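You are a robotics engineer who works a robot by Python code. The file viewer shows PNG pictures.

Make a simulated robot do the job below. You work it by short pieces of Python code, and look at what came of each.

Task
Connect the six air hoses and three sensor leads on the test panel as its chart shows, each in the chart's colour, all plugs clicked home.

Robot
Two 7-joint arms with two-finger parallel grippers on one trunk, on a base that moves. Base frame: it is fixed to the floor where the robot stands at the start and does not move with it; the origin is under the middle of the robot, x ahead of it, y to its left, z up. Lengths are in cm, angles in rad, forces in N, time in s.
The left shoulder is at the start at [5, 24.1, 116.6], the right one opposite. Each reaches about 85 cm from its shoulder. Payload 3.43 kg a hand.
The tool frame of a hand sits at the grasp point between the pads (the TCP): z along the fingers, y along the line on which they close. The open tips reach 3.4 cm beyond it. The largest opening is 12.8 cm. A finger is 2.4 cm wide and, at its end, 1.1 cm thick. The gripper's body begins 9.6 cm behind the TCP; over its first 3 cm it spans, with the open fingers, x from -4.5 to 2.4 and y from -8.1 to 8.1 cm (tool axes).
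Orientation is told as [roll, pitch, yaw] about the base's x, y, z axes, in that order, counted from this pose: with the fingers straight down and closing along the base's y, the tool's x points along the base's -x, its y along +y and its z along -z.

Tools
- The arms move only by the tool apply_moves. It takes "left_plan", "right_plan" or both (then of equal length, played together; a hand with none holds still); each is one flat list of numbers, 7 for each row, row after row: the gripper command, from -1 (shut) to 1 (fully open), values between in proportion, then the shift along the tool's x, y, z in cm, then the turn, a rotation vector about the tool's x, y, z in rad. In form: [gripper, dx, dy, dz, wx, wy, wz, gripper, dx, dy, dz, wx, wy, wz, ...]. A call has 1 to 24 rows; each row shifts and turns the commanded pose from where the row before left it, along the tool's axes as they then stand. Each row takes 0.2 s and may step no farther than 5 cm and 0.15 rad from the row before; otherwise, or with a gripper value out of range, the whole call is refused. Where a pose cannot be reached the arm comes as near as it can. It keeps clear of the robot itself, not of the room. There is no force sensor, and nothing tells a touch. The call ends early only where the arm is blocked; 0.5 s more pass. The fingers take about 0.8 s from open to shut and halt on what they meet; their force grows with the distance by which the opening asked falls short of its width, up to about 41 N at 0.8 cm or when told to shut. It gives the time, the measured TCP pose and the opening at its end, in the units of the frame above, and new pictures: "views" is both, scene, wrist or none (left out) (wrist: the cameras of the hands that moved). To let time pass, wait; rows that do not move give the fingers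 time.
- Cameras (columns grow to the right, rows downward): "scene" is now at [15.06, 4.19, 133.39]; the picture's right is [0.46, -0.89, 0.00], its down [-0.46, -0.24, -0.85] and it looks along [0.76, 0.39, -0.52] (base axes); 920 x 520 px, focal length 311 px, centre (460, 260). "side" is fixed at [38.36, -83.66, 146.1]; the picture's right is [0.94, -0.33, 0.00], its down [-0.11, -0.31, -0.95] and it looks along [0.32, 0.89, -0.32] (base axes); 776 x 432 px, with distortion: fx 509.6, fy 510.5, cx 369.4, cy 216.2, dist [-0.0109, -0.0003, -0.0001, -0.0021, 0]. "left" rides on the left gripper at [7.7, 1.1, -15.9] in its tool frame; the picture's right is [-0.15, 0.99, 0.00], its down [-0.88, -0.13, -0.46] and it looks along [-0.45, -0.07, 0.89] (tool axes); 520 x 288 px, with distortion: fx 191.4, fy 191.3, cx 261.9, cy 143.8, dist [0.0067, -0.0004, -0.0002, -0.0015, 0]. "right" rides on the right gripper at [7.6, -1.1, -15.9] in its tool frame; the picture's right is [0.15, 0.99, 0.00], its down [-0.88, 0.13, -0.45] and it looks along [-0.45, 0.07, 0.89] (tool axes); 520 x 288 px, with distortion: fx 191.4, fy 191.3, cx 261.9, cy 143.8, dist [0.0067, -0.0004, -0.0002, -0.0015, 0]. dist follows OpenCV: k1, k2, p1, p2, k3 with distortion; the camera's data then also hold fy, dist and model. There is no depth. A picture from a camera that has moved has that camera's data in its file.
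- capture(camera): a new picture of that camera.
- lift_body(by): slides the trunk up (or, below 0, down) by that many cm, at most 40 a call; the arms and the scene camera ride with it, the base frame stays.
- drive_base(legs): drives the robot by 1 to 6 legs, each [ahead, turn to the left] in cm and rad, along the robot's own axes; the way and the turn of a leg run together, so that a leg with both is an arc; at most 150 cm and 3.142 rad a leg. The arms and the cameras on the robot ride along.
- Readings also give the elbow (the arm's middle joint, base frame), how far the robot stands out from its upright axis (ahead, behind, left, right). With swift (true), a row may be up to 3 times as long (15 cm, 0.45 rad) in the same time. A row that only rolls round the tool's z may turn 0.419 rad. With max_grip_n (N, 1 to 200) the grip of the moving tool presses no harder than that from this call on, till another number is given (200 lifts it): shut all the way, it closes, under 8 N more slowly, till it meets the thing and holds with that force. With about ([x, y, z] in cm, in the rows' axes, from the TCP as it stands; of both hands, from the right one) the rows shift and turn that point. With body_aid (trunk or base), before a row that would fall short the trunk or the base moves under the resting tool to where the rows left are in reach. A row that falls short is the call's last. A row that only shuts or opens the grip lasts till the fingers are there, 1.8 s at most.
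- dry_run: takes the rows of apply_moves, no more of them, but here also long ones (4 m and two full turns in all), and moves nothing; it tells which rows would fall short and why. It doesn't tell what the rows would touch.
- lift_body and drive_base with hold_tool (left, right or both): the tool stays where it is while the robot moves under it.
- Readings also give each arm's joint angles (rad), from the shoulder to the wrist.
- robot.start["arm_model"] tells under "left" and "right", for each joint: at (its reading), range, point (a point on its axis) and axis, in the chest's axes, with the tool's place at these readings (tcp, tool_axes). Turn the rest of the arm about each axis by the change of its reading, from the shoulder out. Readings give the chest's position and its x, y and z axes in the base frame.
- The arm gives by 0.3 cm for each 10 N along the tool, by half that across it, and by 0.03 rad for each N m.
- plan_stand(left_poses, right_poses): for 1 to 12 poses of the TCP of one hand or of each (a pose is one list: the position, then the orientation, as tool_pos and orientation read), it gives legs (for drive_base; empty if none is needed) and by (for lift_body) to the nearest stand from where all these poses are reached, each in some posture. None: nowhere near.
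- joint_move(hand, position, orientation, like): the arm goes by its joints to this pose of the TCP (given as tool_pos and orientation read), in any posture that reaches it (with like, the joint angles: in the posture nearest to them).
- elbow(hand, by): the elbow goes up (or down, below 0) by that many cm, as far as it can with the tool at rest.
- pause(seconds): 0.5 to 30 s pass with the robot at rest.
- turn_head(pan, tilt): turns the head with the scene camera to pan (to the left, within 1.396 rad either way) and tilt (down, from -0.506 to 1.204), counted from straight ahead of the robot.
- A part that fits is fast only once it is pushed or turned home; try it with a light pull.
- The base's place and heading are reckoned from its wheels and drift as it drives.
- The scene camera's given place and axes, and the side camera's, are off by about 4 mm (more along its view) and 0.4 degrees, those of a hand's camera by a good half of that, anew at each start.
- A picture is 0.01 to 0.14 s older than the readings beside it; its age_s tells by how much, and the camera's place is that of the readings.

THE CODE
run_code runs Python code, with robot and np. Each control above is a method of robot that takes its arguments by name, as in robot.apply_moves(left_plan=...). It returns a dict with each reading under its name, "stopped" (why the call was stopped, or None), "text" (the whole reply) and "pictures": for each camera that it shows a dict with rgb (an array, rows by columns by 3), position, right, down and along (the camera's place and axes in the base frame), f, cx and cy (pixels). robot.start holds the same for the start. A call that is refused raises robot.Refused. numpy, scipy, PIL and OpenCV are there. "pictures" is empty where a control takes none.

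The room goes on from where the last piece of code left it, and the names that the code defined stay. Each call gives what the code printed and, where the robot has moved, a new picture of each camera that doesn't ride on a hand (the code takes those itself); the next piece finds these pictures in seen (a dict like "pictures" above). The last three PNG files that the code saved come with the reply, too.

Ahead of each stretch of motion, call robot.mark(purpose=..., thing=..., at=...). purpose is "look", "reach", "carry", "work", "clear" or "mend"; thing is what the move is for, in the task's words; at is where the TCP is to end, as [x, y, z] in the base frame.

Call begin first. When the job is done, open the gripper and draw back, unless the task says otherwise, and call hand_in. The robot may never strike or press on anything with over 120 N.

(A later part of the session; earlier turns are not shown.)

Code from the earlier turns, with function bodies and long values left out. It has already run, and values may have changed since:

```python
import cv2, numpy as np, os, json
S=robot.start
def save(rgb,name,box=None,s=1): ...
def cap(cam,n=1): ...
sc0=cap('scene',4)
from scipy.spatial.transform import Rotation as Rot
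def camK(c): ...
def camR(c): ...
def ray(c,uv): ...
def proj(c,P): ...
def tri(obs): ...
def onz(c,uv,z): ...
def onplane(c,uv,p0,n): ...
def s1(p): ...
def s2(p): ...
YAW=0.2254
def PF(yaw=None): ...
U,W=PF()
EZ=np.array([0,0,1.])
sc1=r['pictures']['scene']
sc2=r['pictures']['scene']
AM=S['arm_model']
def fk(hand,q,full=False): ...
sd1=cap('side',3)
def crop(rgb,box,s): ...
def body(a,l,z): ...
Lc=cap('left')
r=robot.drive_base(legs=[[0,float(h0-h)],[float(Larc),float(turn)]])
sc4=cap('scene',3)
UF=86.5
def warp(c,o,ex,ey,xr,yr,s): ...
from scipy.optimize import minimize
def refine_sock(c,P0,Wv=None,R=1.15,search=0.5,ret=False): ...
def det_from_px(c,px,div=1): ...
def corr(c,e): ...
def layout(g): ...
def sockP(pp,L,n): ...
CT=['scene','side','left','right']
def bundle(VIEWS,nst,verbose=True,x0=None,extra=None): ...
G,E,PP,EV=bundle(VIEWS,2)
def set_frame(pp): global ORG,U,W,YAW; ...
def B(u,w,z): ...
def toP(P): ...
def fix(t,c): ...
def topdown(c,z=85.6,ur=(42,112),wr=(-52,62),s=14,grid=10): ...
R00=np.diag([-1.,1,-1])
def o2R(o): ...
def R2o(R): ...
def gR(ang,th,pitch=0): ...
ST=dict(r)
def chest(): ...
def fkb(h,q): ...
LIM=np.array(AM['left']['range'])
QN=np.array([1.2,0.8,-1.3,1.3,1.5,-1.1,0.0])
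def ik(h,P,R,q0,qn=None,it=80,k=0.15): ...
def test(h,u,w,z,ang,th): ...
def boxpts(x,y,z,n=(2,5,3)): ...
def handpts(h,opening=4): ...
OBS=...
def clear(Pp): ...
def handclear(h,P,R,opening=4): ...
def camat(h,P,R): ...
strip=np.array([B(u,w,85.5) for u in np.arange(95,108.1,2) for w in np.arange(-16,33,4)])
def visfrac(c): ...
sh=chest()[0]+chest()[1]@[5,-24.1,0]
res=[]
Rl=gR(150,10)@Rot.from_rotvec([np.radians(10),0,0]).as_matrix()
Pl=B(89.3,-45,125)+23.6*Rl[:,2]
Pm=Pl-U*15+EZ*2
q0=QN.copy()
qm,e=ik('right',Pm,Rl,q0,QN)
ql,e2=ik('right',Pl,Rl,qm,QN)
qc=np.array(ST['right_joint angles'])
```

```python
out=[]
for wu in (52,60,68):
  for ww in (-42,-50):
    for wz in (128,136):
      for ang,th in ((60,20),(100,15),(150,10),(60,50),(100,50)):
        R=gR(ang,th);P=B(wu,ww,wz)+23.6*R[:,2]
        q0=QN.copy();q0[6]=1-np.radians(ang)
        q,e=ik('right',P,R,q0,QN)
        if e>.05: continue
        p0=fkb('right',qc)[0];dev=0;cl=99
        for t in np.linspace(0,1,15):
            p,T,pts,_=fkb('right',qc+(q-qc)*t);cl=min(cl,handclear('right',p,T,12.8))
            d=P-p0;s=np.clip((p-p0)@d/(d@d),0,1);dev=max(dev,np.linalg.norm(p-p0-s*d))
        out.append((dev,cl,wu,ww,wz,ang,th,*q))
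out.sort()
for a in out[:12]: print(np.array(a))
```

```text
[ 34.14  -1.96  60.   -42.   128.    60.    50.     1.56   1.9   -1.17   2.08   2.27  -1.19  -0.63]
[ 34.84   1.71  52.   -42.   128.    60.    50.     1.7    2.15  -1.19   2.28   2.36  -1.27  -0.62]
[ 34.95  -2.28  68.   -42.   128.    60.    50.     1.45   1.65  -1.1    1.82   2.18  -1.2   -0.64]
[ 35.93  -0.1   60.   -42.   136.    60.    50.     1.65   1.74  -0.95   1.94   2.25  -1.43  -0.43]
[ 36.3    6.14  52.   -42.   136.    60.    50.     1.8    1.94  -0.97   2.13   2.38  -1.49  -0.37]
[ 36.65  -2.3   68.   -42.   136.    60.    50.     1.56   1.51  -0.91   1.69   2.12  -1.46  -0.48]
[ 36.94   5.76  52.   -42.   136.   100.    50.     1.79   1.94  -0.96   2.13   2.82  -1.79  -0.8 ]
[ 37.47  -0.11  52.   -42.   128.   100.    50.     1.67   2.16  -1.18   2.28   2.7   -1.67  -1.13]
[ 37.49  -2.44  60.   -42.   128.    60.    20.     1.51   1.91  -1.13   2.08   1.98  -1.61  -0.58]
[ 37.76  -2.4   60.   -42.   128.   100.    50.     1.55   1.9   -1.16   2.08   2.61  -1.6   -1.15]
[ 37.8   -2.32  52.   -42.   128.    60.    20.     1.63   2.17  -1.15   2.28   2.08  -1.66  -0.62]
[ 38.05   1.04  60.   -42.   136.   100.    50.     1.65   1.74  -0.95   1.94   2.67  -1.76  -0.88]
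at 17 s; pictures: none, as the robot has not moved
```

```python
rng=np.random.default_rng(0)
HP=handpts('right',12.8)
headc=chest()[0]+EZ*26+chest()[1][:,0]*3
def evalpath(h,qa,qb,n=9):
    p0=fkb(h,qa)[0];P=fkb(h,qb)[0];dev=0;cl=99;zmin=999;L=0;pp=p0;hc=99;sink=0
    for t in np.linspace(0,1,n)[1:]:
        p,T,pts,_=fkb(h,qa+(qb-qa)*t);Q=p+HP@T.T;cl=min(cl,clear(toP(Q)).min());zmin=min(zmin,Q[:,2].min())
        hc=min(hc,np.linalg.norm(Q-headc,axis=1).min(),np.linalg.norm(Q-chest()[0]+EZ*5,axis=1).min())
        d=P-p0;s=np.clip((p-p0)@d/(d@d),0,1);dev=max(dev,np.linalg.norm(p-p0-s*d));L+=np.linalg.norm(p-pp);pp=p
    return dev,cl,zmin,hc,L
def cost(x):
    q=np.r_[x[:5],-.45,x[5]]
    a=evalpath('right',qc,q);b=evalpath('right',q,qm,5)
    pen=max(0,a[0]-15)+max(0,14-a[1])+max(0,10-b[1])+max(0,96-min(a[2],b[2]))+max(0,28-min(a[3],b[3]))+20*np.maximum(0,np.maximum(LIM[:,0]+.15-q,q-LIM[:,1]+.15)).sum()
    return a[4]+b[4]+10*np.abs(q-qc).sum()/2+10*np.abs(q-qm).sum()/2+10*pen
best=[]
for i in range(4):
    x0=np.r_[(qc+qm)[:5]/2,-2.2]+rng.normal(0,.4,6)
    o=minimize(cost,x0,method='Nelder-Mead',options=dict(maxfev=500,adaptive=True,initial_simplex=np.vstack([x0,x0+np.eye(6)*.5])))
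    q=np.r_[o.x[:5],-.45,o.x[5]];best.append((o.fun,q))
    p,T,pts,_=fkb('right',q)
    print('%.0f'%o.fun,q,toP(p),T[:,2],np.array(evalpath('right',qc,q)),np.array(evalpath('right',q,qm)))
```

```text
227 [ 2.8   2.29 -2.16  2.36  0.18 -0.45 -2.02] [ 75.1  -39.56 132.35] [0.83 0.17 0.54] [ 15.    14.   113.45  22.78  59.86] [15.48 12.7  99.32 47.62 44.29]
227 [ 2.76  2.1  -2.06  2.36  0.51 -0.45 -2.24] [ 74.87 -33.7  136.48] [0.78 0.36 0.51] [ 14.99  14.34 118.16  22.02  56.03] [13.14  9.7  99.32 47.43 44.76]
222 [ 1.66  2.14 -1.07  2.36  0.69 -0.45 -2.35] [ 73.41 -37.21 135.33] [0.92 0.31 0.25] [ 15.    14.   123.85  22.98  62.33] [11.81 12.51 99.32 44.86 42.17]
229 [ 2.58  2.16 -1.89  2.36  0.35 -0.45 -2.44] [ 73.54 -39.05 135.72] [0.83 0.23 0.51] [ 15.    14.   117.32  22.39  59.68] [13.79 12.7  99.32 47.55 44.65]
at 17 s; pictures: none, as the robot has not moved
```

```python
cost0=cost
def cost2(x): return cost0(x)+300*max(0,x[1]-1.35)
for i in range(4):
    x0=np.array([1.8,1.2,-1.5,2.0,.8,-2.2])+rng.normal(0,.35,6)
    o=minimize(cost2,x0,method='Nelder-Mead',options=dict(maxfev=600,adaptive=True,initial_simplex=np.vstack([x0,x0+np.eye(6)*.4])))
    q=np.r_[o.x[:5],-.45,o.x[5]];best.append((o.fun,q))
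    p,T,pts,_=fkb('right',q)
    print('%.0f'%o.fun,q,toP(p),T[:,2],np.array(evalpath('right',qc,q)),np.array(evalpath('right',q,qm)))
```

```text
272 [ 2.82  1.35 -2.13  1.81 -0.47 -0.45 -0.99] [ 78.96 -30.03 160.04] [0.54 0.32 0.78] [ 15.14  16.27 133.08  21.47  59.83] [21.22  8.89 99.32 47.61 76.85]
308 [ 1.44  1.17 -1.24  2.37  1.69 -0.45 -2.49] [ 64.4    6.26 114.96] [-0.1   0.96 -0.26] [ 13.53  13.97 108.75  21.11  60.65] [11.47  3.81 97.89 35.24 54.66]
329 [ 1.72  1.35 -1.21  2.38  1.31 -0.45 -1.4 ] [ 70.28  -0.74 127.77] [ 0.27  0.96 -0.04] [ 12.54  14.   119.47  20.66  53.26] [11.97  0.25 99.32 37.94 53.5 ]
327 [ 2.4   1.35 -1.79  2.36  1.35 -0.45 -1.37] [ 70.14  -2.02 131.08] [ 0.33  0.94 -0.05] [ 13.43  14.   122.79  20.09  48.94] [12.04  2.3  99.32 36.39 54.22]
at 17 s; pictures: none, as the robot has not moved
```

```python
CMD={};GRIP={'left':1.0,'right':1.0};LOG=[]
def upd(r):
    global ST
    ST=dict(r)
    if r.get('stopped'): print('STOPPED:',r['stopped'])
def pose(h): return np.array(ST[h+'_tool_pos']),o2R(ST[h+'_orientation'])
def sync(h): CMD[h]=pose(h)
def gcmd(w): return float(np.clip(w/12.8*2-1,-1,1))
def plan(h,keys,start=None,v=3.6,wv=0.135,sm=1.6,minrows=1):
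    "keys: (P,R,grip[,v]); returns list of (P,R,grip)"
    P,R=CMD[h] if start is None else start[:2];g=GRIP[h] if start is None else start[2]
    Ps=[P];Qs=[Rot.from_matrix(R).as_quat()];Gs=[g];dt=.05
    for k in keys:
        P2,R2,g2=k[:3];vv=k[3] if len(k)>3 else v
        if R2 is None:R2=R
        if g2 is None:g2=g
        rv=Rot.from_matrix(R.T@R2).as_rotvec()
        T=max(np.linalg.norm(P2-P)/vv,np.linalg.norm(rv)/wv,dt);n=int(np.ceil(T/dt))
        for i in range(1,n+1):
            Ps.append(P+(P2-P)*i/n);q=Rot.from_matrix(R@Rot.from_rotvec(rv*i/n).as_matrix()).as_quat()
            Qs.append(q if q@Qs[-1]>0 else -q);Gs.append(g+(g2-g)*i/n)
        P,R,g=P2,R2,g2
    A=np.c_[Ps,Qs,Gs];m=max(1,int(sm/dt))
    A=np.vstack([np.repeat(A[:1],m-1,0),A,np.repeat(A[-1:],m-1,0)])
    A=np.stack([np.convolve(A[:,j],np.ones(m)/m,'valid') for j in range(8)],1)
    N=max(minrows,int(np.ceil((len(A)-1)*dt)))
    ts=np.linspace(0,len(A)-1,N+1)[1:]
    A=np.stack([np.interp(ts,np.arange(len(A)),A[:,j]) for j in range(8)],1)
    return [(a[:3],Rot.from_quat(a[3:7]).as_matrix(),float(np.clip(a[7],-1,1))) for a in A]
def torows(start,pl):
    P,R=start;rows=[]
    for P2,R2,g in pl:
        rows+=[g,*(R.T@(P2-P)),*Rot.from_matrix(R.T@R2).as_rotvec()];P,R=P2,R2
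    return [round(float(x),5) for x in rows]
def dry(h,keys):
    pl=[];R=CMD[h][1]
    for k in keys:
        R=R if k[1] is None else k[1];pl.append((k[0],R,GRIP[h]))
    d=robot.dry_run(**{h+'_plan':torows(CMD[h],pl)});print('dry',h,d['text'][:700]);return d
def err(h):
    P,R=pose(h);Pc,Rc_=CMD[h];d=P-Pc
    return np.array([d@U,d@W,d[2]]),Rot.from_matrix(Rc_.T@R).as_rotvec()
def play(pls,views=None,quiet=False,**kw):
    n=max(len(p) for p in pls.values())
    pls={h:p+[p[-1]]*(n-len(p)) for h,p in pls.items()}
    nch=int(np.ceil(n/24));cuts=np.linspace(0,n,nch+1).round().astype(int)
    for a,b in zip(cuts[:-1],cuts[1:]):
        args={h+'_plan':torows(CMD[h],p[a:b]) for h,p in pls.items()}
        if views and b==n: args['views']=views
        r=robot.apply_moves(**args,**kw);upd(r)
        for h,p in pls.items(): CMD[h]=p[b-1][:2];GRIP[h]=p[b-1][2]
        if r.get('stopped'):
            print(r['text']);
            for h in pls: print(h,'err',err(h));sync(h)
            raise RuntimeError('stopped')
    if not quiet:
        for h in pls:
            e=err(h);print('%s t=%.1f'%(h,r['time_s']),'tcp',toP(pose(h)[0]),'err',e[0],(e[1]*1000).round(),'w',r[h+'_width'],'q',np.array(r[h+'_joint angles']),'chest z',r['chest position'][2])
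    return r
def go(h,keys,views=None,quiet=False,mg=None,**kw):
    return play({h:plan(h,keys,**kw)},views,quiet,**({'max_grip_n':mg} if mg else {}))
def jmove(h,P,R,q):
    r=robot.joint_move(hand=h,position=[float(x) for x in P],orientation=[float(x) for x in R2o(R)],like=[float(x) for x in q]);upd(r);CMD[h]=(P,R)
    print(h,'t',r['time_s'],toP(pose(h)[0]),err(h),r[h+'_joint angles']);return r
def mark(p,t,P): robot.mark(purpose=p,thing=t,at=[round(float(x),1) for x in P])
sync('left');sync('right')
qv=np.array([1.66,2.14,-1.07,2.33,0.69,-0.45,-2.35])
pv,Tv,_,_=fkb('right',qv)
mark('look','third sensor lead',Pl)
jmove('right',pv,Tv,qv)
print(np.array(evalpath('right',np.array(ST['right_joint angles']),qm)))
```

```text
Traceback (most recent call last):
  File "code21", line 71, in <module>
    jmove('right',pv,Tv,qv)
    ~~~~~^^^^^^^^^^^^^^^^^^
  File "code21", line 64, in jmove
    r=robot.joint_move(hand=h,position=[float(x) for x in P],orientation=[float(x) for x in R2o(R)],like=[float(x) for x in q]);upd(r);CMD[h]=(P,R)
Refused: it found no way there; nothing moved
at 17 s; pictures: scene, side
```

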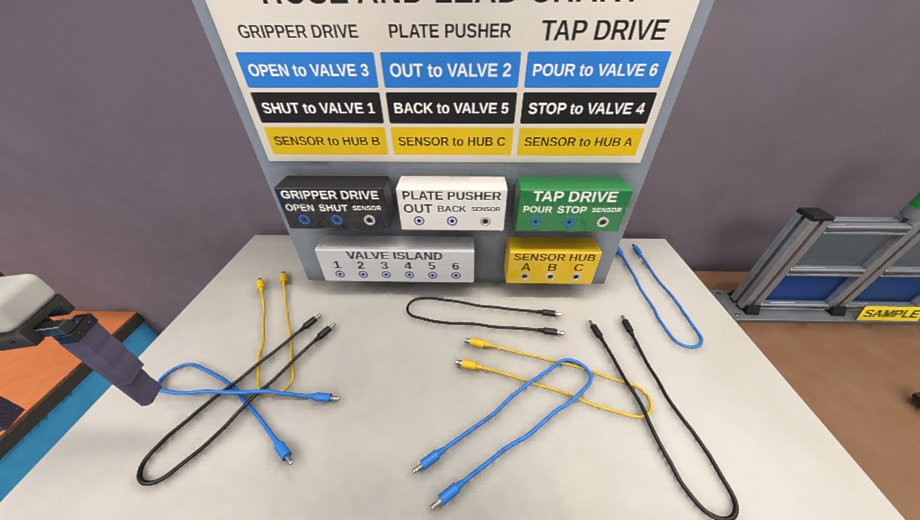

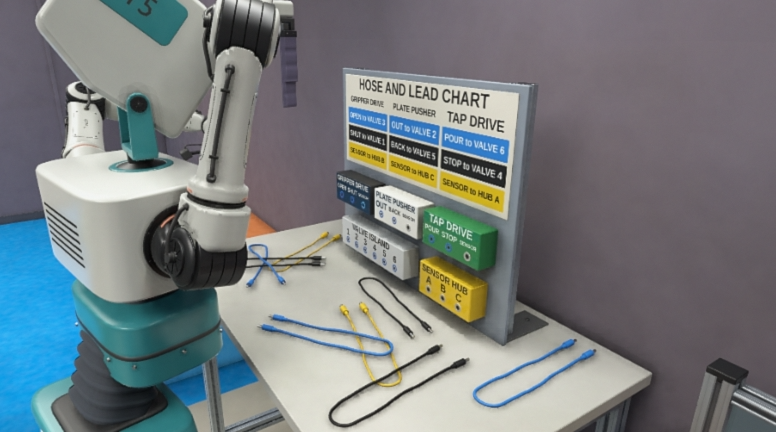

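```python
R1=gR(15,65);P1_=B(74,-43,118)
d=dry('right',[(P1_,R1,0)])
print(d.keys())
for t in np.linspace(0,1,6):
    P=CMD['right'][0]*(1-t)+P1_*t;R=CMD['right'][1]@Rot.from_rotvec(Rot.from_matrix(CMD['right'][1].T@R1).as_rotvec()*t).as_matrix()
    print(toP(P),handclear('right',P,R,12.8),toP(P-23.6*R[:,2]))
```

```text
dry right right hand would fall short: row 1 (row 1: joint 7 at its end (1 is at the shoulder); short by 4.5 cm and 0.087 rad; another posture of the arm reaches the last pose; with body_aid the robot looks for a place from which the rows are in reach)
dict_keys(['stopped', 'text', 'right hand would fall short', 'pictures'])
[ 55.36   3.81 137.39] 30.207592539217874 [ 55.35   3.74 160.99]
[ 59.08  -5.55 133.51] 28.180934760657983 [ 53.93  -6.9  156.5 ]
[ 62.81 -14.91 129.63] 23.9270975400876 [ 52.78 -17.5  150.84]
[ 66.54 -24.27 125.76] 19.959452475727677 [ 52.16 -28.02 144.09]
[ 70.27 -33.64 121.88] 18.119608223949413 [ 52.29 -38.38 136.4 ]
[ 74. -43. 118.] 17.208212586001427 [ 53.34 -48.54 127.97]
at 17 s; pictures: scene, side
```

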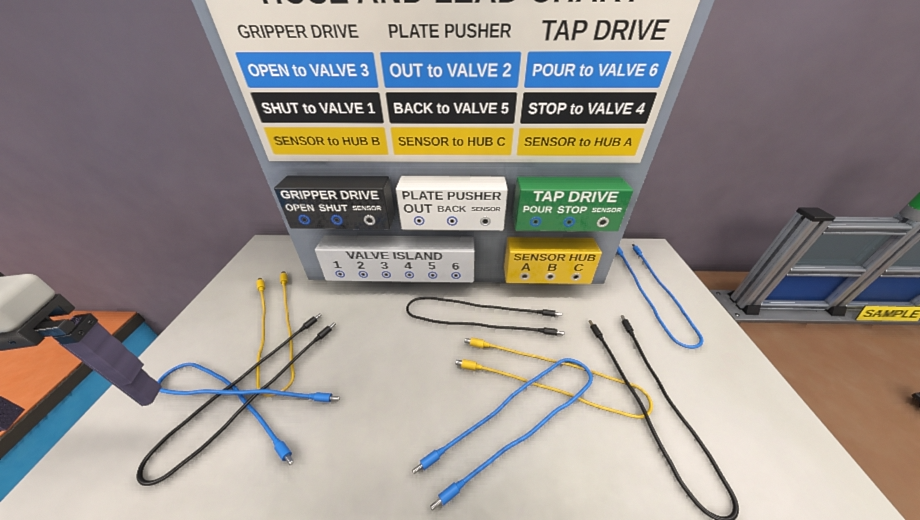

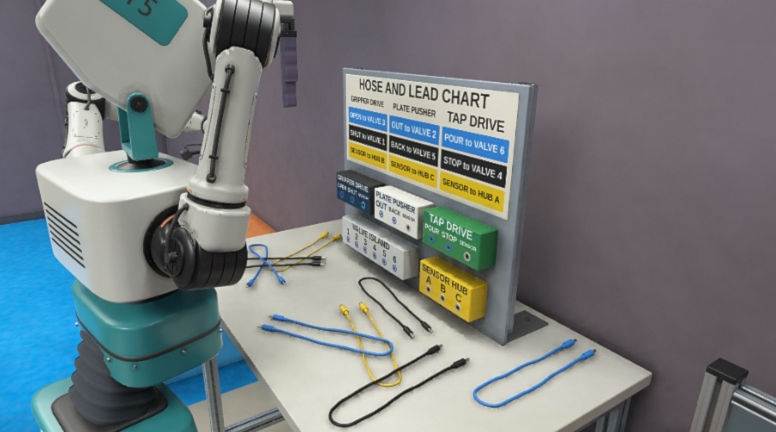

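```python
def simulate(h,keys,q=None,start=None,n=12):
    q=np.array(ST[h+'_joint angles']) if q is None else q
    P,R=CMD[h] if start is None else start;mm=9;emax=0
    for k in keys:
        P2,R2=k[0],(R if k[1] is None else k[1]);rv=Rot.from_matrix(R.T@R2).as_rotvec()
        for t in np.linspace(0,1,n+1)[1:]:
            q,e=ik(h,P+(P2-P)*t,R@Rot.from_rotvec(rv*t).as_matrix(),q,it=10);emax=max(emax,e)
            mm=min(mm,np.minimum(q-LIM[:,0],LIM[:,1]-q).min())
        P,R=P2,R2
    return q,mm,emax
out=[]
for wu,ww,wz in ((58,-42,130),(52,-48,130),(64,-46,130),(52,-42,136)):
    for ang in (-60,-30,0,20):
        for th in (20,40,55):
            R=gR(ang,th);P=B(wu,ww,wz)+23.6*R[:,2]
            q,mm,em=simulate('right',[(P,R)],n=8)
            if em>.1: continue
            ev=evalpath('right',q,qm)
            out.append((*ev,wu,ww,wz,ang,th,*q))
out.sort()
for a in out[:12]: print(np.array(a))
```

```text
at 17 s; pictures: none, as the robot has not moved
```

```python
def ik2(h,P,R,q0,it=25):
    q=np.array(q0,float);mid=LIM.mean(1);half=(LIM[:,1]-LIM[:,0])/2
    for i in range(it):
        p,T,pts,ax=fkb(h,q)
        e=np.r_[(P-p)/30,Rot.from_matrix(R@T.T).as_rotvec()]
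        J=np.vstack([np.cross(ax,p-pts).T/30,ax.T])
        Ji=J.T@np.linalg.inv(J@J.T+1e-4*np.eye(6));dq=Ji@e
        if i<it-6:
            g=np.maximum(0,LIM[:,0]+.45-q)-np.maximum(0,q-LIM[:,1]+.45)
            dq+=(np.eye(7)-Ji@J)@g*.3
        dq*=min(1,.3/(abs(dq).max()+1e-9));q=np.clip(q+dq,LIM[:,0],LIM[:,1])
    return q,np.linalg.norm(e)*30
def simulate(h,keys,q=None,start=None,n=10):
    q=np.array(ST[h+'_joint angles']) if q is None else q
    P,R=CMD[h] if start is None else start;mm=9;emax=0
    for k in keys:
        P2,R2=k[0],(R if k[1] is None else k[1]);rv=Rot.from_matrix(R.T@R2).as_rotvec()
        for t in np.linspace(0,1,n+1)[1:]:
            q,e=ik2(h,P+(P2-P)*t,R@Rot.from_rotvec(rv*t).as_matrix(),q,it=12);emax=max(emax,e)
            mm=min(mm,np.minimum(q-LIM[:,0],LIM[:,1]-q).min())
        P,R=P2,R2
    return q,mm,emax
out=[]
for wu,ww,wz in ((58,-42,130),(52,-48,130),(64,-46,130),(52,-42,136)):
    for ang in (-60,-30,0,20):
        for th in (20,40,55):
            R=gR(ang,th);P=B(wu,ww,wz)+23.6*R[:,2]
            q,mm,em=simulate('right',[(P,R)],n=8)
            ev=evalpath('right',q,qm)
            out.append((*ev,em,wu,ww,wz,ang,th,*q))
out.sort()
for a in out[:14]: print(np.array(a))
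```

```text
[ 26.13   4.39  99.32  53.49  94.14   0.    64.   -46.   130.     0.    55.     2.46   1.77  -1.87   1.83  -1.84   1.25  -2.88]
[ 26.26   5.18  99.32  53.25  91.45   5.42  64.   -46.   130.    20.    55.     2.47   1.77  -1.87   1.83  -1.54   1.22  -3.  ]
[ 28.16   4.79  99.32  47.99  99.61   0.    58.   -42.   130.     0.    55.     2.47   1.89  -1.76   2.1   -1.86   1.4   -2.76]
[ 29.07   5.06  99.32  47.99  96.86   0.46  58.   -42.   130.    20.    55.     2.48   1.89  -1.77   2.1   -1.58   1.33  -3.  ]
[ 29.27   9.67  99.32  43.6  109.15   0.    52.   -42.   136.     0.    55.     2.48   1.86  -1.48   2.13  -1.71   1.66  -2.75]
[ 29.72   9.85  99.32  42.94 106.92   0.    52.   -42.   136.    20.    55.     2.52   1.86  -1.51   2.13  -1.44   1.59  -2.94]
[ 30.12   3.76  99.32  53.12 101.71   0.    64.   -46.   130.   -30.    55.     2.48   1.77  -1.88   1.83  -2.24   1.44  -2.49]
[ 31.04   5.08  99.32  52.63  99.62   0.    64.   -46.   130.     0.    40.     2.47   1.77  -1.87   1.83  -1.78   1.5   -2.89]
[ 31.3    3.9   99.32  52.41  97.71   5.35  64.   -46.   130.    20.    40.     2.49   1.77  -1.89   1.83  -1.56   1.48  -3.  ]
[ 31.43  11.68  99.32  48.84 102.62   0.    52.   -48.   130.     0.    55.     2.42   2.07  -1.54   2.07  -1.74   1.5   -3.  ]
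[ 31.43   4.28  99.32  47.91 106.97   1.57  58.   -42.   130.   -30.    55.     2.46   1.89  -1.75   2.1   -2.22   1.62  -2.43]
[ 32.72  12.15  99.32  48.07 102.93   6.32  52.   -48.   130.    20.    55.     2.57   2.07  -1.63   2.07  -1.49   1.57  -3.  ]
[ 33.28   8.49  99.32  43.83 115.58   7.14  52.   -42.   136.   -30.    55.     2.46   1.86  -1.46   2.13  -2.09   1.86  -2.52]
[ 33.56   4.87  99.32  47.46 104.78   0.    58.   -42.   130.     0.    40.     2.44   1.89  -1.74   2.1   -1.76   1.64  -2.76]
at 17 s; pictures: none, as the robot has not moved
```

```python
tg=[]
for (wu,ww,wz,ang,th) in ((74,-47,125,150,10),(72,-50,124,100,25),(70,-50,124,60,35),(70,-50,124,20,45)):
    R=gR(ang,th);P=B(wu,ww,wz)+23.6*R[:,2];q0=QN.copy();q0[6]=1-np.radians(ang);q,e=ik('right',P,R,q0,QN);tg.append((P,R,q));print(toP(P),q,e)
out=[]
for wu,ww,wz in ((58,-44,128),(54,-52,128),(64,-52,126)):
    for ang in (-15,5):
        for th in (70,85,100):
            R=gR(ang,th);P=B(wu,ww,wz)+23.6*R[:,2]
            q,mm,em=simulate('right',[(P,R)],n=8)
            if em>.1: continue
            for i,t in enumerate(tg):
                ev=evalpath('right',q,t[2])
                out.append((*ev,i,wu,ww,wz,ang,th,*q))
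out.sort()
for a in out[:14]: print(np.array(a))
```

```text
[ 70.45 -44.95 101.76] [ 1.39  1.53 -1.11  1.49  1.66 -1.97 -2.39] 3.282715136788416e-14
[ 70.27 -40.18 102.61] [ 1.37  1.61 -1.14  1.5   2.01 -1.8  -1.54] 3.323048728360714e-14
[ 76.77 -38.28 104.67] [ 1.38  1.68 -1.17  1.57  2.08 -1.4  -0.92] 1.3857647761963689e-14
[ 85.68 -44.29 107.31] [ 1.38  1.68 -1.17  1.57  1.78 -1.02 -0.26] 3.3780518387535275e-14
[  9.3   10.07 104.06  58.7   55.26   3.    64.   -52.   126.   -15.   100.     2.48   1.86  -1.92   1.7   -2.48   0.47  -2.53]
[ 11.6    8.04 104.06  50.44  63.17   3.    58.   -44.   128.   -15.   100.     2.49   1.96  -1.81   2.08  -2.56   0.79  -2.43]
[ 11.66  13.71  98.95  57.35  71.64   2.    64.   -52.   126.   -15.   100.     2.48   1.86  -1.92   1.7   -2.48   0.47  -2.53]
[ 13.43   7.5  104.06  49.42  61.12   3.    58.   -44.   128.     5.    85.     2.4    1.95  -1.74   2.08  -1.95   0.81  -2.81]
[ 13.49   9.16 104.06  49.86  56.84   3.    58.   -44.   128.     5.   100.     2.39   1.95  -1.73   2.08  -2.11   0.56  -2.68]
[ 13.99  13.71  99.14  57.35  72.78   2.    64.   -52.   126.   -15.    85.     2.4    1.85  -1.87   1.7   -2.25   0.68  -2.7 ]
[ 14.    10.07 104.06  58.22  57.76   3.    64.   -52.   126.   -15.    85.     2.4    1.85  -1.87   1.7   -2.25   0.68  -2.7 ]
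[ 14.18  10.03 100.09  51.08  77.41   2.    58.   -44.   128.   -15.   100.     2.49   1.96  -1.81   2.08  -2.56   0.79  -2.43]
[ 14.62  16.98  98.2   60.62  84.22   0.    64.   -52.   126.   -15.   100.     2.48   1.86  -1.92   1.7   -2.48   0.47  -2.53]
[ 14.9   15.92  97.27  56.33  83.31   1.    64.   -52.   126.   -15.   100.     2.48   1.86  -1.92   1.7   -2.48   0.47  -2.53]
[ 15.21  15.57  97.19  56.33  83.91   1.    64.   -52.   126.   -15.    85.     2.4    1.85  -1.87   1.7   -2.25   0.68  -2.7 ]
[ 15.67   8.54 100.    49.88  74.25   2.    58.   -44.   128.     5.    85.     2.4    1.95  -1.74   2.08  -1.95   0.81  -2.81]
[ 15.8    7.2  104.06  50.01  67.1    3.    58.   -44.   128.   -15.    85.     2.48   1.96  -1.8    2.08  -2.36   0.99  -2.55]
[ 15.94   8.17 100.37  50.52  80.19   2.    58.   -44.   128.   -15.    85.     2.48   1.96  -1.8    2.08  -2.36   0.99  -2.55]
at 17 s; pictures: none, as the robot has not moved
```

```python
R1=gR(-12,85);P1_=B(62,-52,126)+23.6*R1[:,2]
keys=[(P1_,R1,gcmd(4))]
pl=plan('right',keys,v=4.4)
print(len(pl),min(handclear('right',p,R,12.8) for p,R,g in pl))
d=dry('right',keys)
if 'fall short: row' not in d['text']:
    mark('look','third sensor lead',Pl)
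    play({'right':pl})
    for t in tg: print(np.array(evalpath('right',np.array(ST['right_joint angles']),t[2])))
```

```text
18 11.60310391762382
dry right every row is in reach
right t=21.4 tcp [ 85.02 -57.04 123.91] err [ 0.02 -0.15 -0.03] [-6. -0. -2.] w 4.51 q [ 2.49  1.92 -1.88  1.74 -2.14  0.72 -2.85] chest z 116.7
[18.62 15.98 98.23 60.27 84.56]
[15.85 15.86 97.53 56.34 83.63]
[14.49 13.63 99.59 57.35 72.9 ]
[ 14.29   9.99 104.08  57.22  58.49]
at 21 s; pictures: scene, side
```

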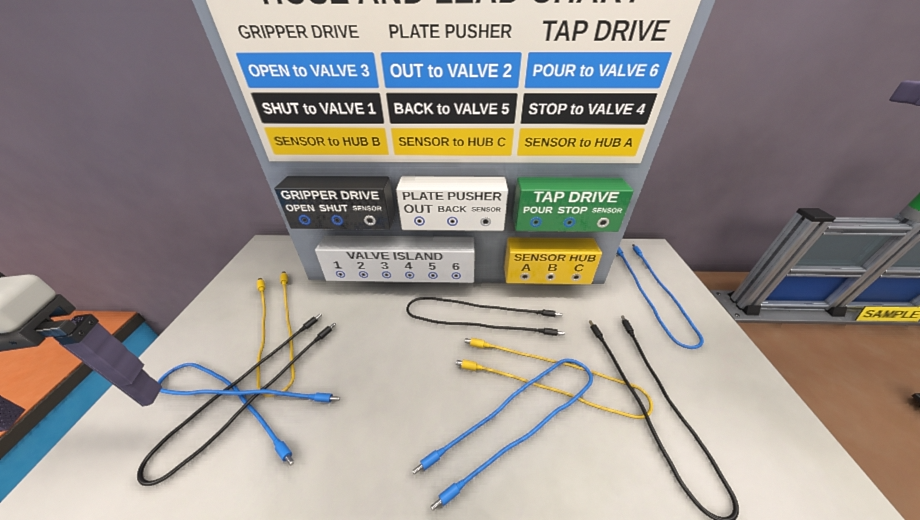

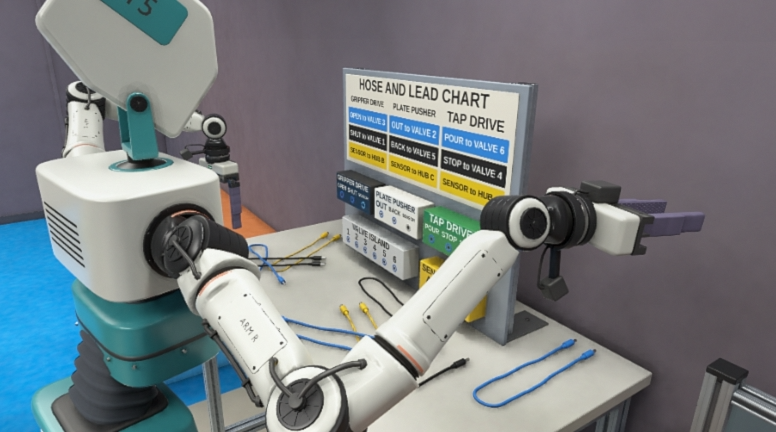

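```python
def st0(c):
    "carry a stand-0 camera into the present reckoning"
    a=PP[1][2]-PP[0][2];Rz=Rot.from_rotvec([0,0,a]).as_matrix();c=dict(c)
    c['position']=Rz@(c['position']-np.r_[PP[0][:2],0])+np.r_[PP[1][:2],0]
    for k in ('right','down','along'): c[k]=Rz@c[k]
    return c
SD=lambda c: st0(fix('side',c))
P,e=tri([(SD(sd1),(727,371)),(fix('scene',sc4),(815,213)),(st0(fix('scene',sc1)),(131,232))]);print(toP(P),e)
print('tower',toP(onplane(st0(fix('scene',sc1)),(183,161),P,U)))
qc=np.array(ST['right_joint angles'])
for t in np.linspace(0,1,9):
    p,T,pts,_=fkb('right',qc+(tg[1][2]-qc)*t);Q=toP(p+HP@T.T);print(toP(p),Q.min(0),Q.max(0),toP(pts[3]))
```

```text
[ 95.61 -65.71 100.87] [array([ 0.6, -0.5]), array([0.5, 0.6]), array([-0.6,  0.2])]
tower [ 95.61 -85.96 112.69]
[ 85.1  -57.   123.93] [ 56.81 -65.05 113.73] [ 90.04 -46.57 131.14] [ 37.05 -50.99 109.36]
[ 85.9  -50.64 130.  ] [ 57.52 -60.53 115.51] [ 90.44 -43.1  136.27] [ 36.86 -51.37 111.06]
[ 84.83 -50.44 136.79] [ 57.46 -58.51 121.12] [ 91.13 -40.46 144.93] [ 37.03 -51.61 112.68]
[ 84.27 -55.94 139.72] [ 58.24 -60.92 121.19] [ 91.27 -40.98 147.79] [ 37.5  -51.74 114.14]
[ 85.05 -62.94 135.58] [ 59.5  -70.58 121.59] [ 92.23 -45.23 140.9 ] [ 38.23 -51.75 115.39]
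[ 85.85 -65.97 124.87] [ 60.87 -74.06 120.33] [ 93.17 -45.14 138.54] [ 39.18 -51.67 116.36]
[ 84.26 -61.71 112.1 ] [ 62.39 -67.98 106.08] [ 92.23 -44.8  133.51] [ 40.28 -51.5  117.04]
[ 78.77 -51.34 103.36] [ 64.49 -62.3   97.53] [ 87.07 -44.69 131.15] [ 41.47 -51.28 117.39]
[ 70.23 -40.08 102.64] [ 61.97 -58.9   99.05] [ 79.21 -36.29 130.05] [ 42.66 -51.   117.41]
at 21 s; pictures: none, as the robot has not moved
```

```python
jmove('right',*tg[1])
keys=[(Pl,Rl,None)]
pl=plan('right',keys,v=3)
print(len(pl),min(handclear('right',p,R,4) for p,R,g in pl),simulate('right',keys))
d=dry('right',keys)
if 'every row' in d['text']:
    r=play({'right':pl})
    Rk=cap('right',2);save(Rk['rgb'],'a.png',None,3)
```

```text
right t 27.2 [ 70.27 -40.09 102.6 ] (array([-0.  ,  0.09, -0.01]), array([-0.,  0.,  0.])) [1.733, 1.607, -1.501, 1.492, 1.993, -1.812, -1.534]
9 6.4089305335955995 (array([ 1.85,  0.89, -1.91,  0.55,  1.99, -1.75, -2.72]), np.float64(0.18923048455551728), np.float64(4.603047846683343e-14))
dry right every row is in reach
right t=29.4 tcp [ 87.9  -39.37 102.05] err [ 0.04  0.06 -0.06] [2. 2. 3.] w 3.97 q [ 1.7   0.91 -1.47  0.56  1.68 -1.83 -2.68] chest z 116.98
at 29 s; pictures: scene, side, a.png
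```

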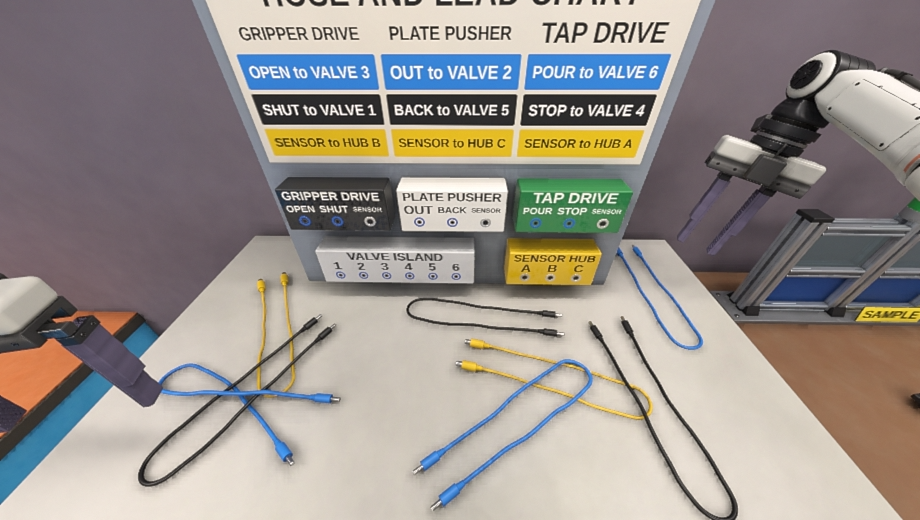

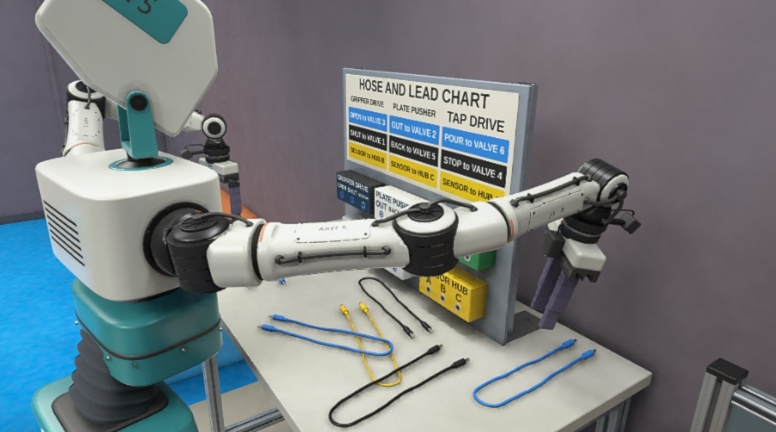

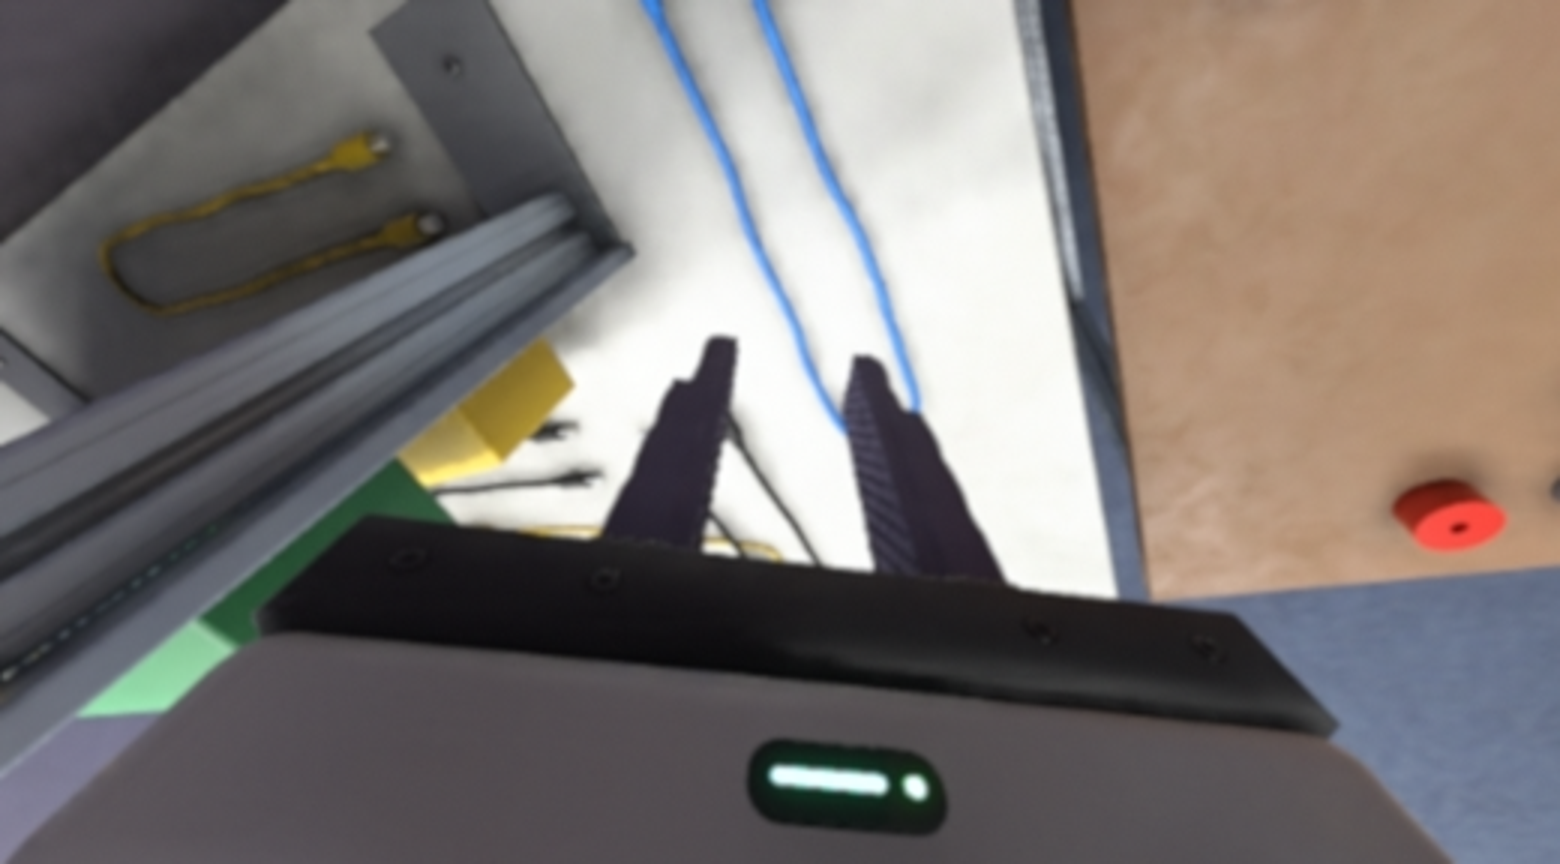

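```python
save(topdown(Rk,85.7,ur=(80,115),wr=(-52,40),s=18,grid=5),'a.png')
for n,p,z in [('plug1 body',(352,153),85.75),('tip1',(390,146),85.75),('plug2',(402,232),85.75),('tip2',(440,222),85.75),('panel corner',(634,253),85),('foot',(371,33),85.4),('post',(572,200),85.4),('tableedge',(290,0),85),('tableedge',(0,245),85)]:
    print(n,toP(onz(Rk,np.array(p)/3,z)))
sdn=SD(cap('side',2))
save(topdown(sdn,85.2,ur=(80,115),wr=(-52,40),s=18,grid=5),'b.png')
# wall: corner of orange counter and floor line
c3=fix('scene',sc0)
print('wall/floor', toP(onz(st0(fix('scene',sc2)),(1050/2,640/2),0)))
save(crop(Lc['rgb'],(0,0,260,288),4),'c.png')
```

```text
plug1 body [102.63 -14.78  85.75]
tip1 [101.98 -17.41  85.75]
plug2 [ 98.13 -14.21  85.75]
tip2 [ 97.67 -17.18  85.75]
panel corner [ 91.78 -27.43  85.  ]
foot [106.32 -20.41  85.4 ]
post [ 95.68 -25.8   85.4 ]
tableedge [109.3  -16.89  85.  ]
tableedge [109.38  20.27  85.  ]
wall/floor [108.1  104.58   0.  ]
at 29 s; pictures: a.png, b.png, c.png
```

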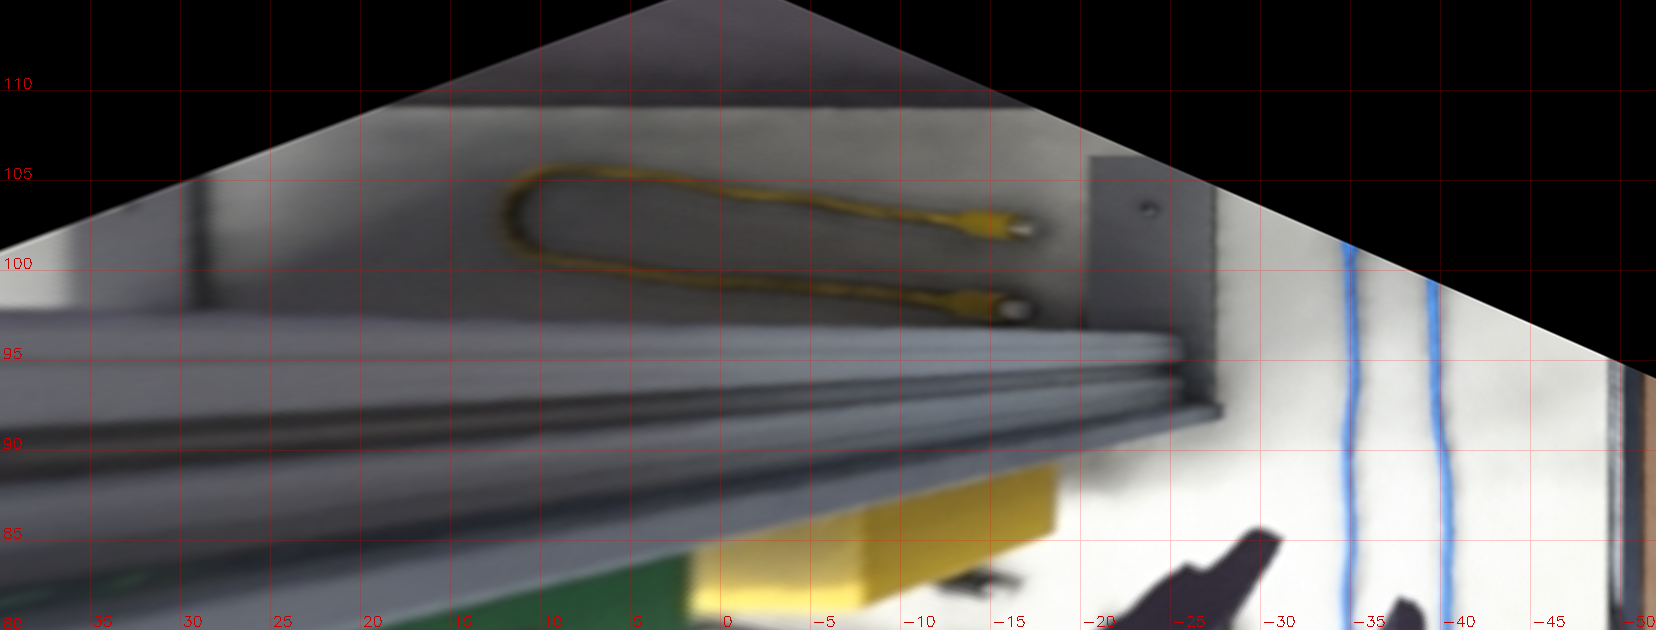

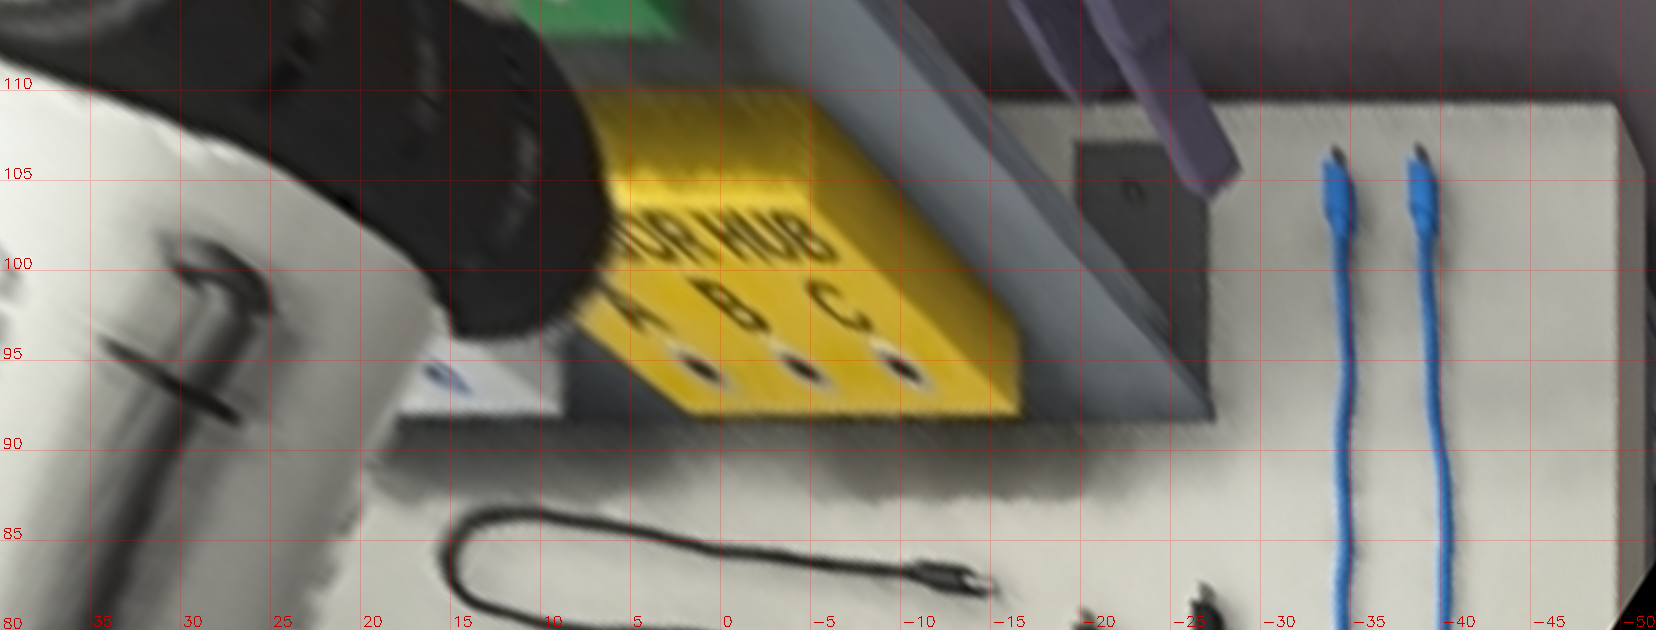

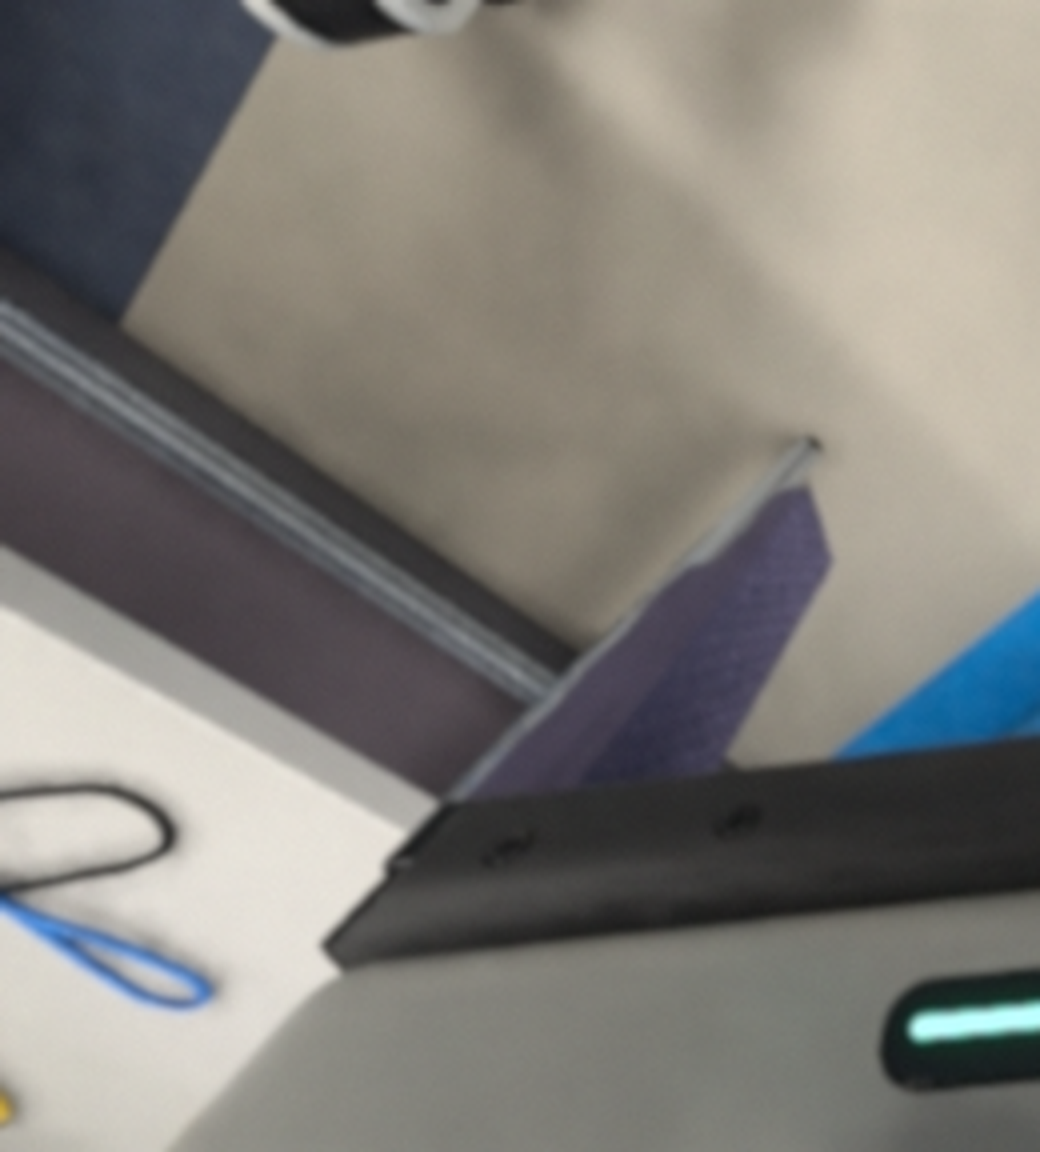

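```python
Lm=st0(Lc)
for p in [(0,245),(128,328),(300,452),(578,650)]: print('floor line',toP(onz(Lm,np.array(p)/4,0)))
for p in [(0,603),(325,790)]: print('table edge',toP(onz(Lm,np.array(p)/4,85)))
s1_=st0(fix('scene',sc1))
save(crop(sc1['rgb'],(340,100,560,300),5),'a.png')
sdn=SD(cap('side',2));scn=fix('scene',cap('scene',2))
def overlay(c,P,R,h,op,box,s):
    im=crop(c['rgb'],box,s).copy()
    def bx(x,y,z,col):
        pts=np.array([[a,b,d] for a in x for b in y for d in z]);uv=(proj(c,P+pts@R.T)-box[:2])*s
        for i in range(8):
            for j in (1,2,4):
                if i&j==0: cv2.line(im,tuple(uv[i].round().astype(int)),tuple(uv[i|j].round().astype(int)),col,1,cv2.LINE_AA)
    for sg in (-1,1): bx((-1.2,1.2),(sg*op/2,sg*(op/2+1.1)),(-9.6,3.4),(0,255,0))
    bx((-2.4,2.4),(-7,7),(-15,-9.6),(255,0,0))
    return im
P,R=pose('right')
save(overlay(scn,P,R,'right',4,(660,40,900,270),5),'b.png')
save(overlay(sdn,P,R,'right',4,(500,150,680,345),6),'c.png')
```

```text
floor line [110.57 -33.68   0.  ]
floor line [109.16 -18.08   0.  ]
floor line [108.97   6.48   0.  ]
floor line [107.99  55.49   0.  ]
table edge [43.55 35.66 85.  ]
table edge [43.46 50.53 85.  ]
at 29 s; pictures: a.png, b.png, c.png
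```

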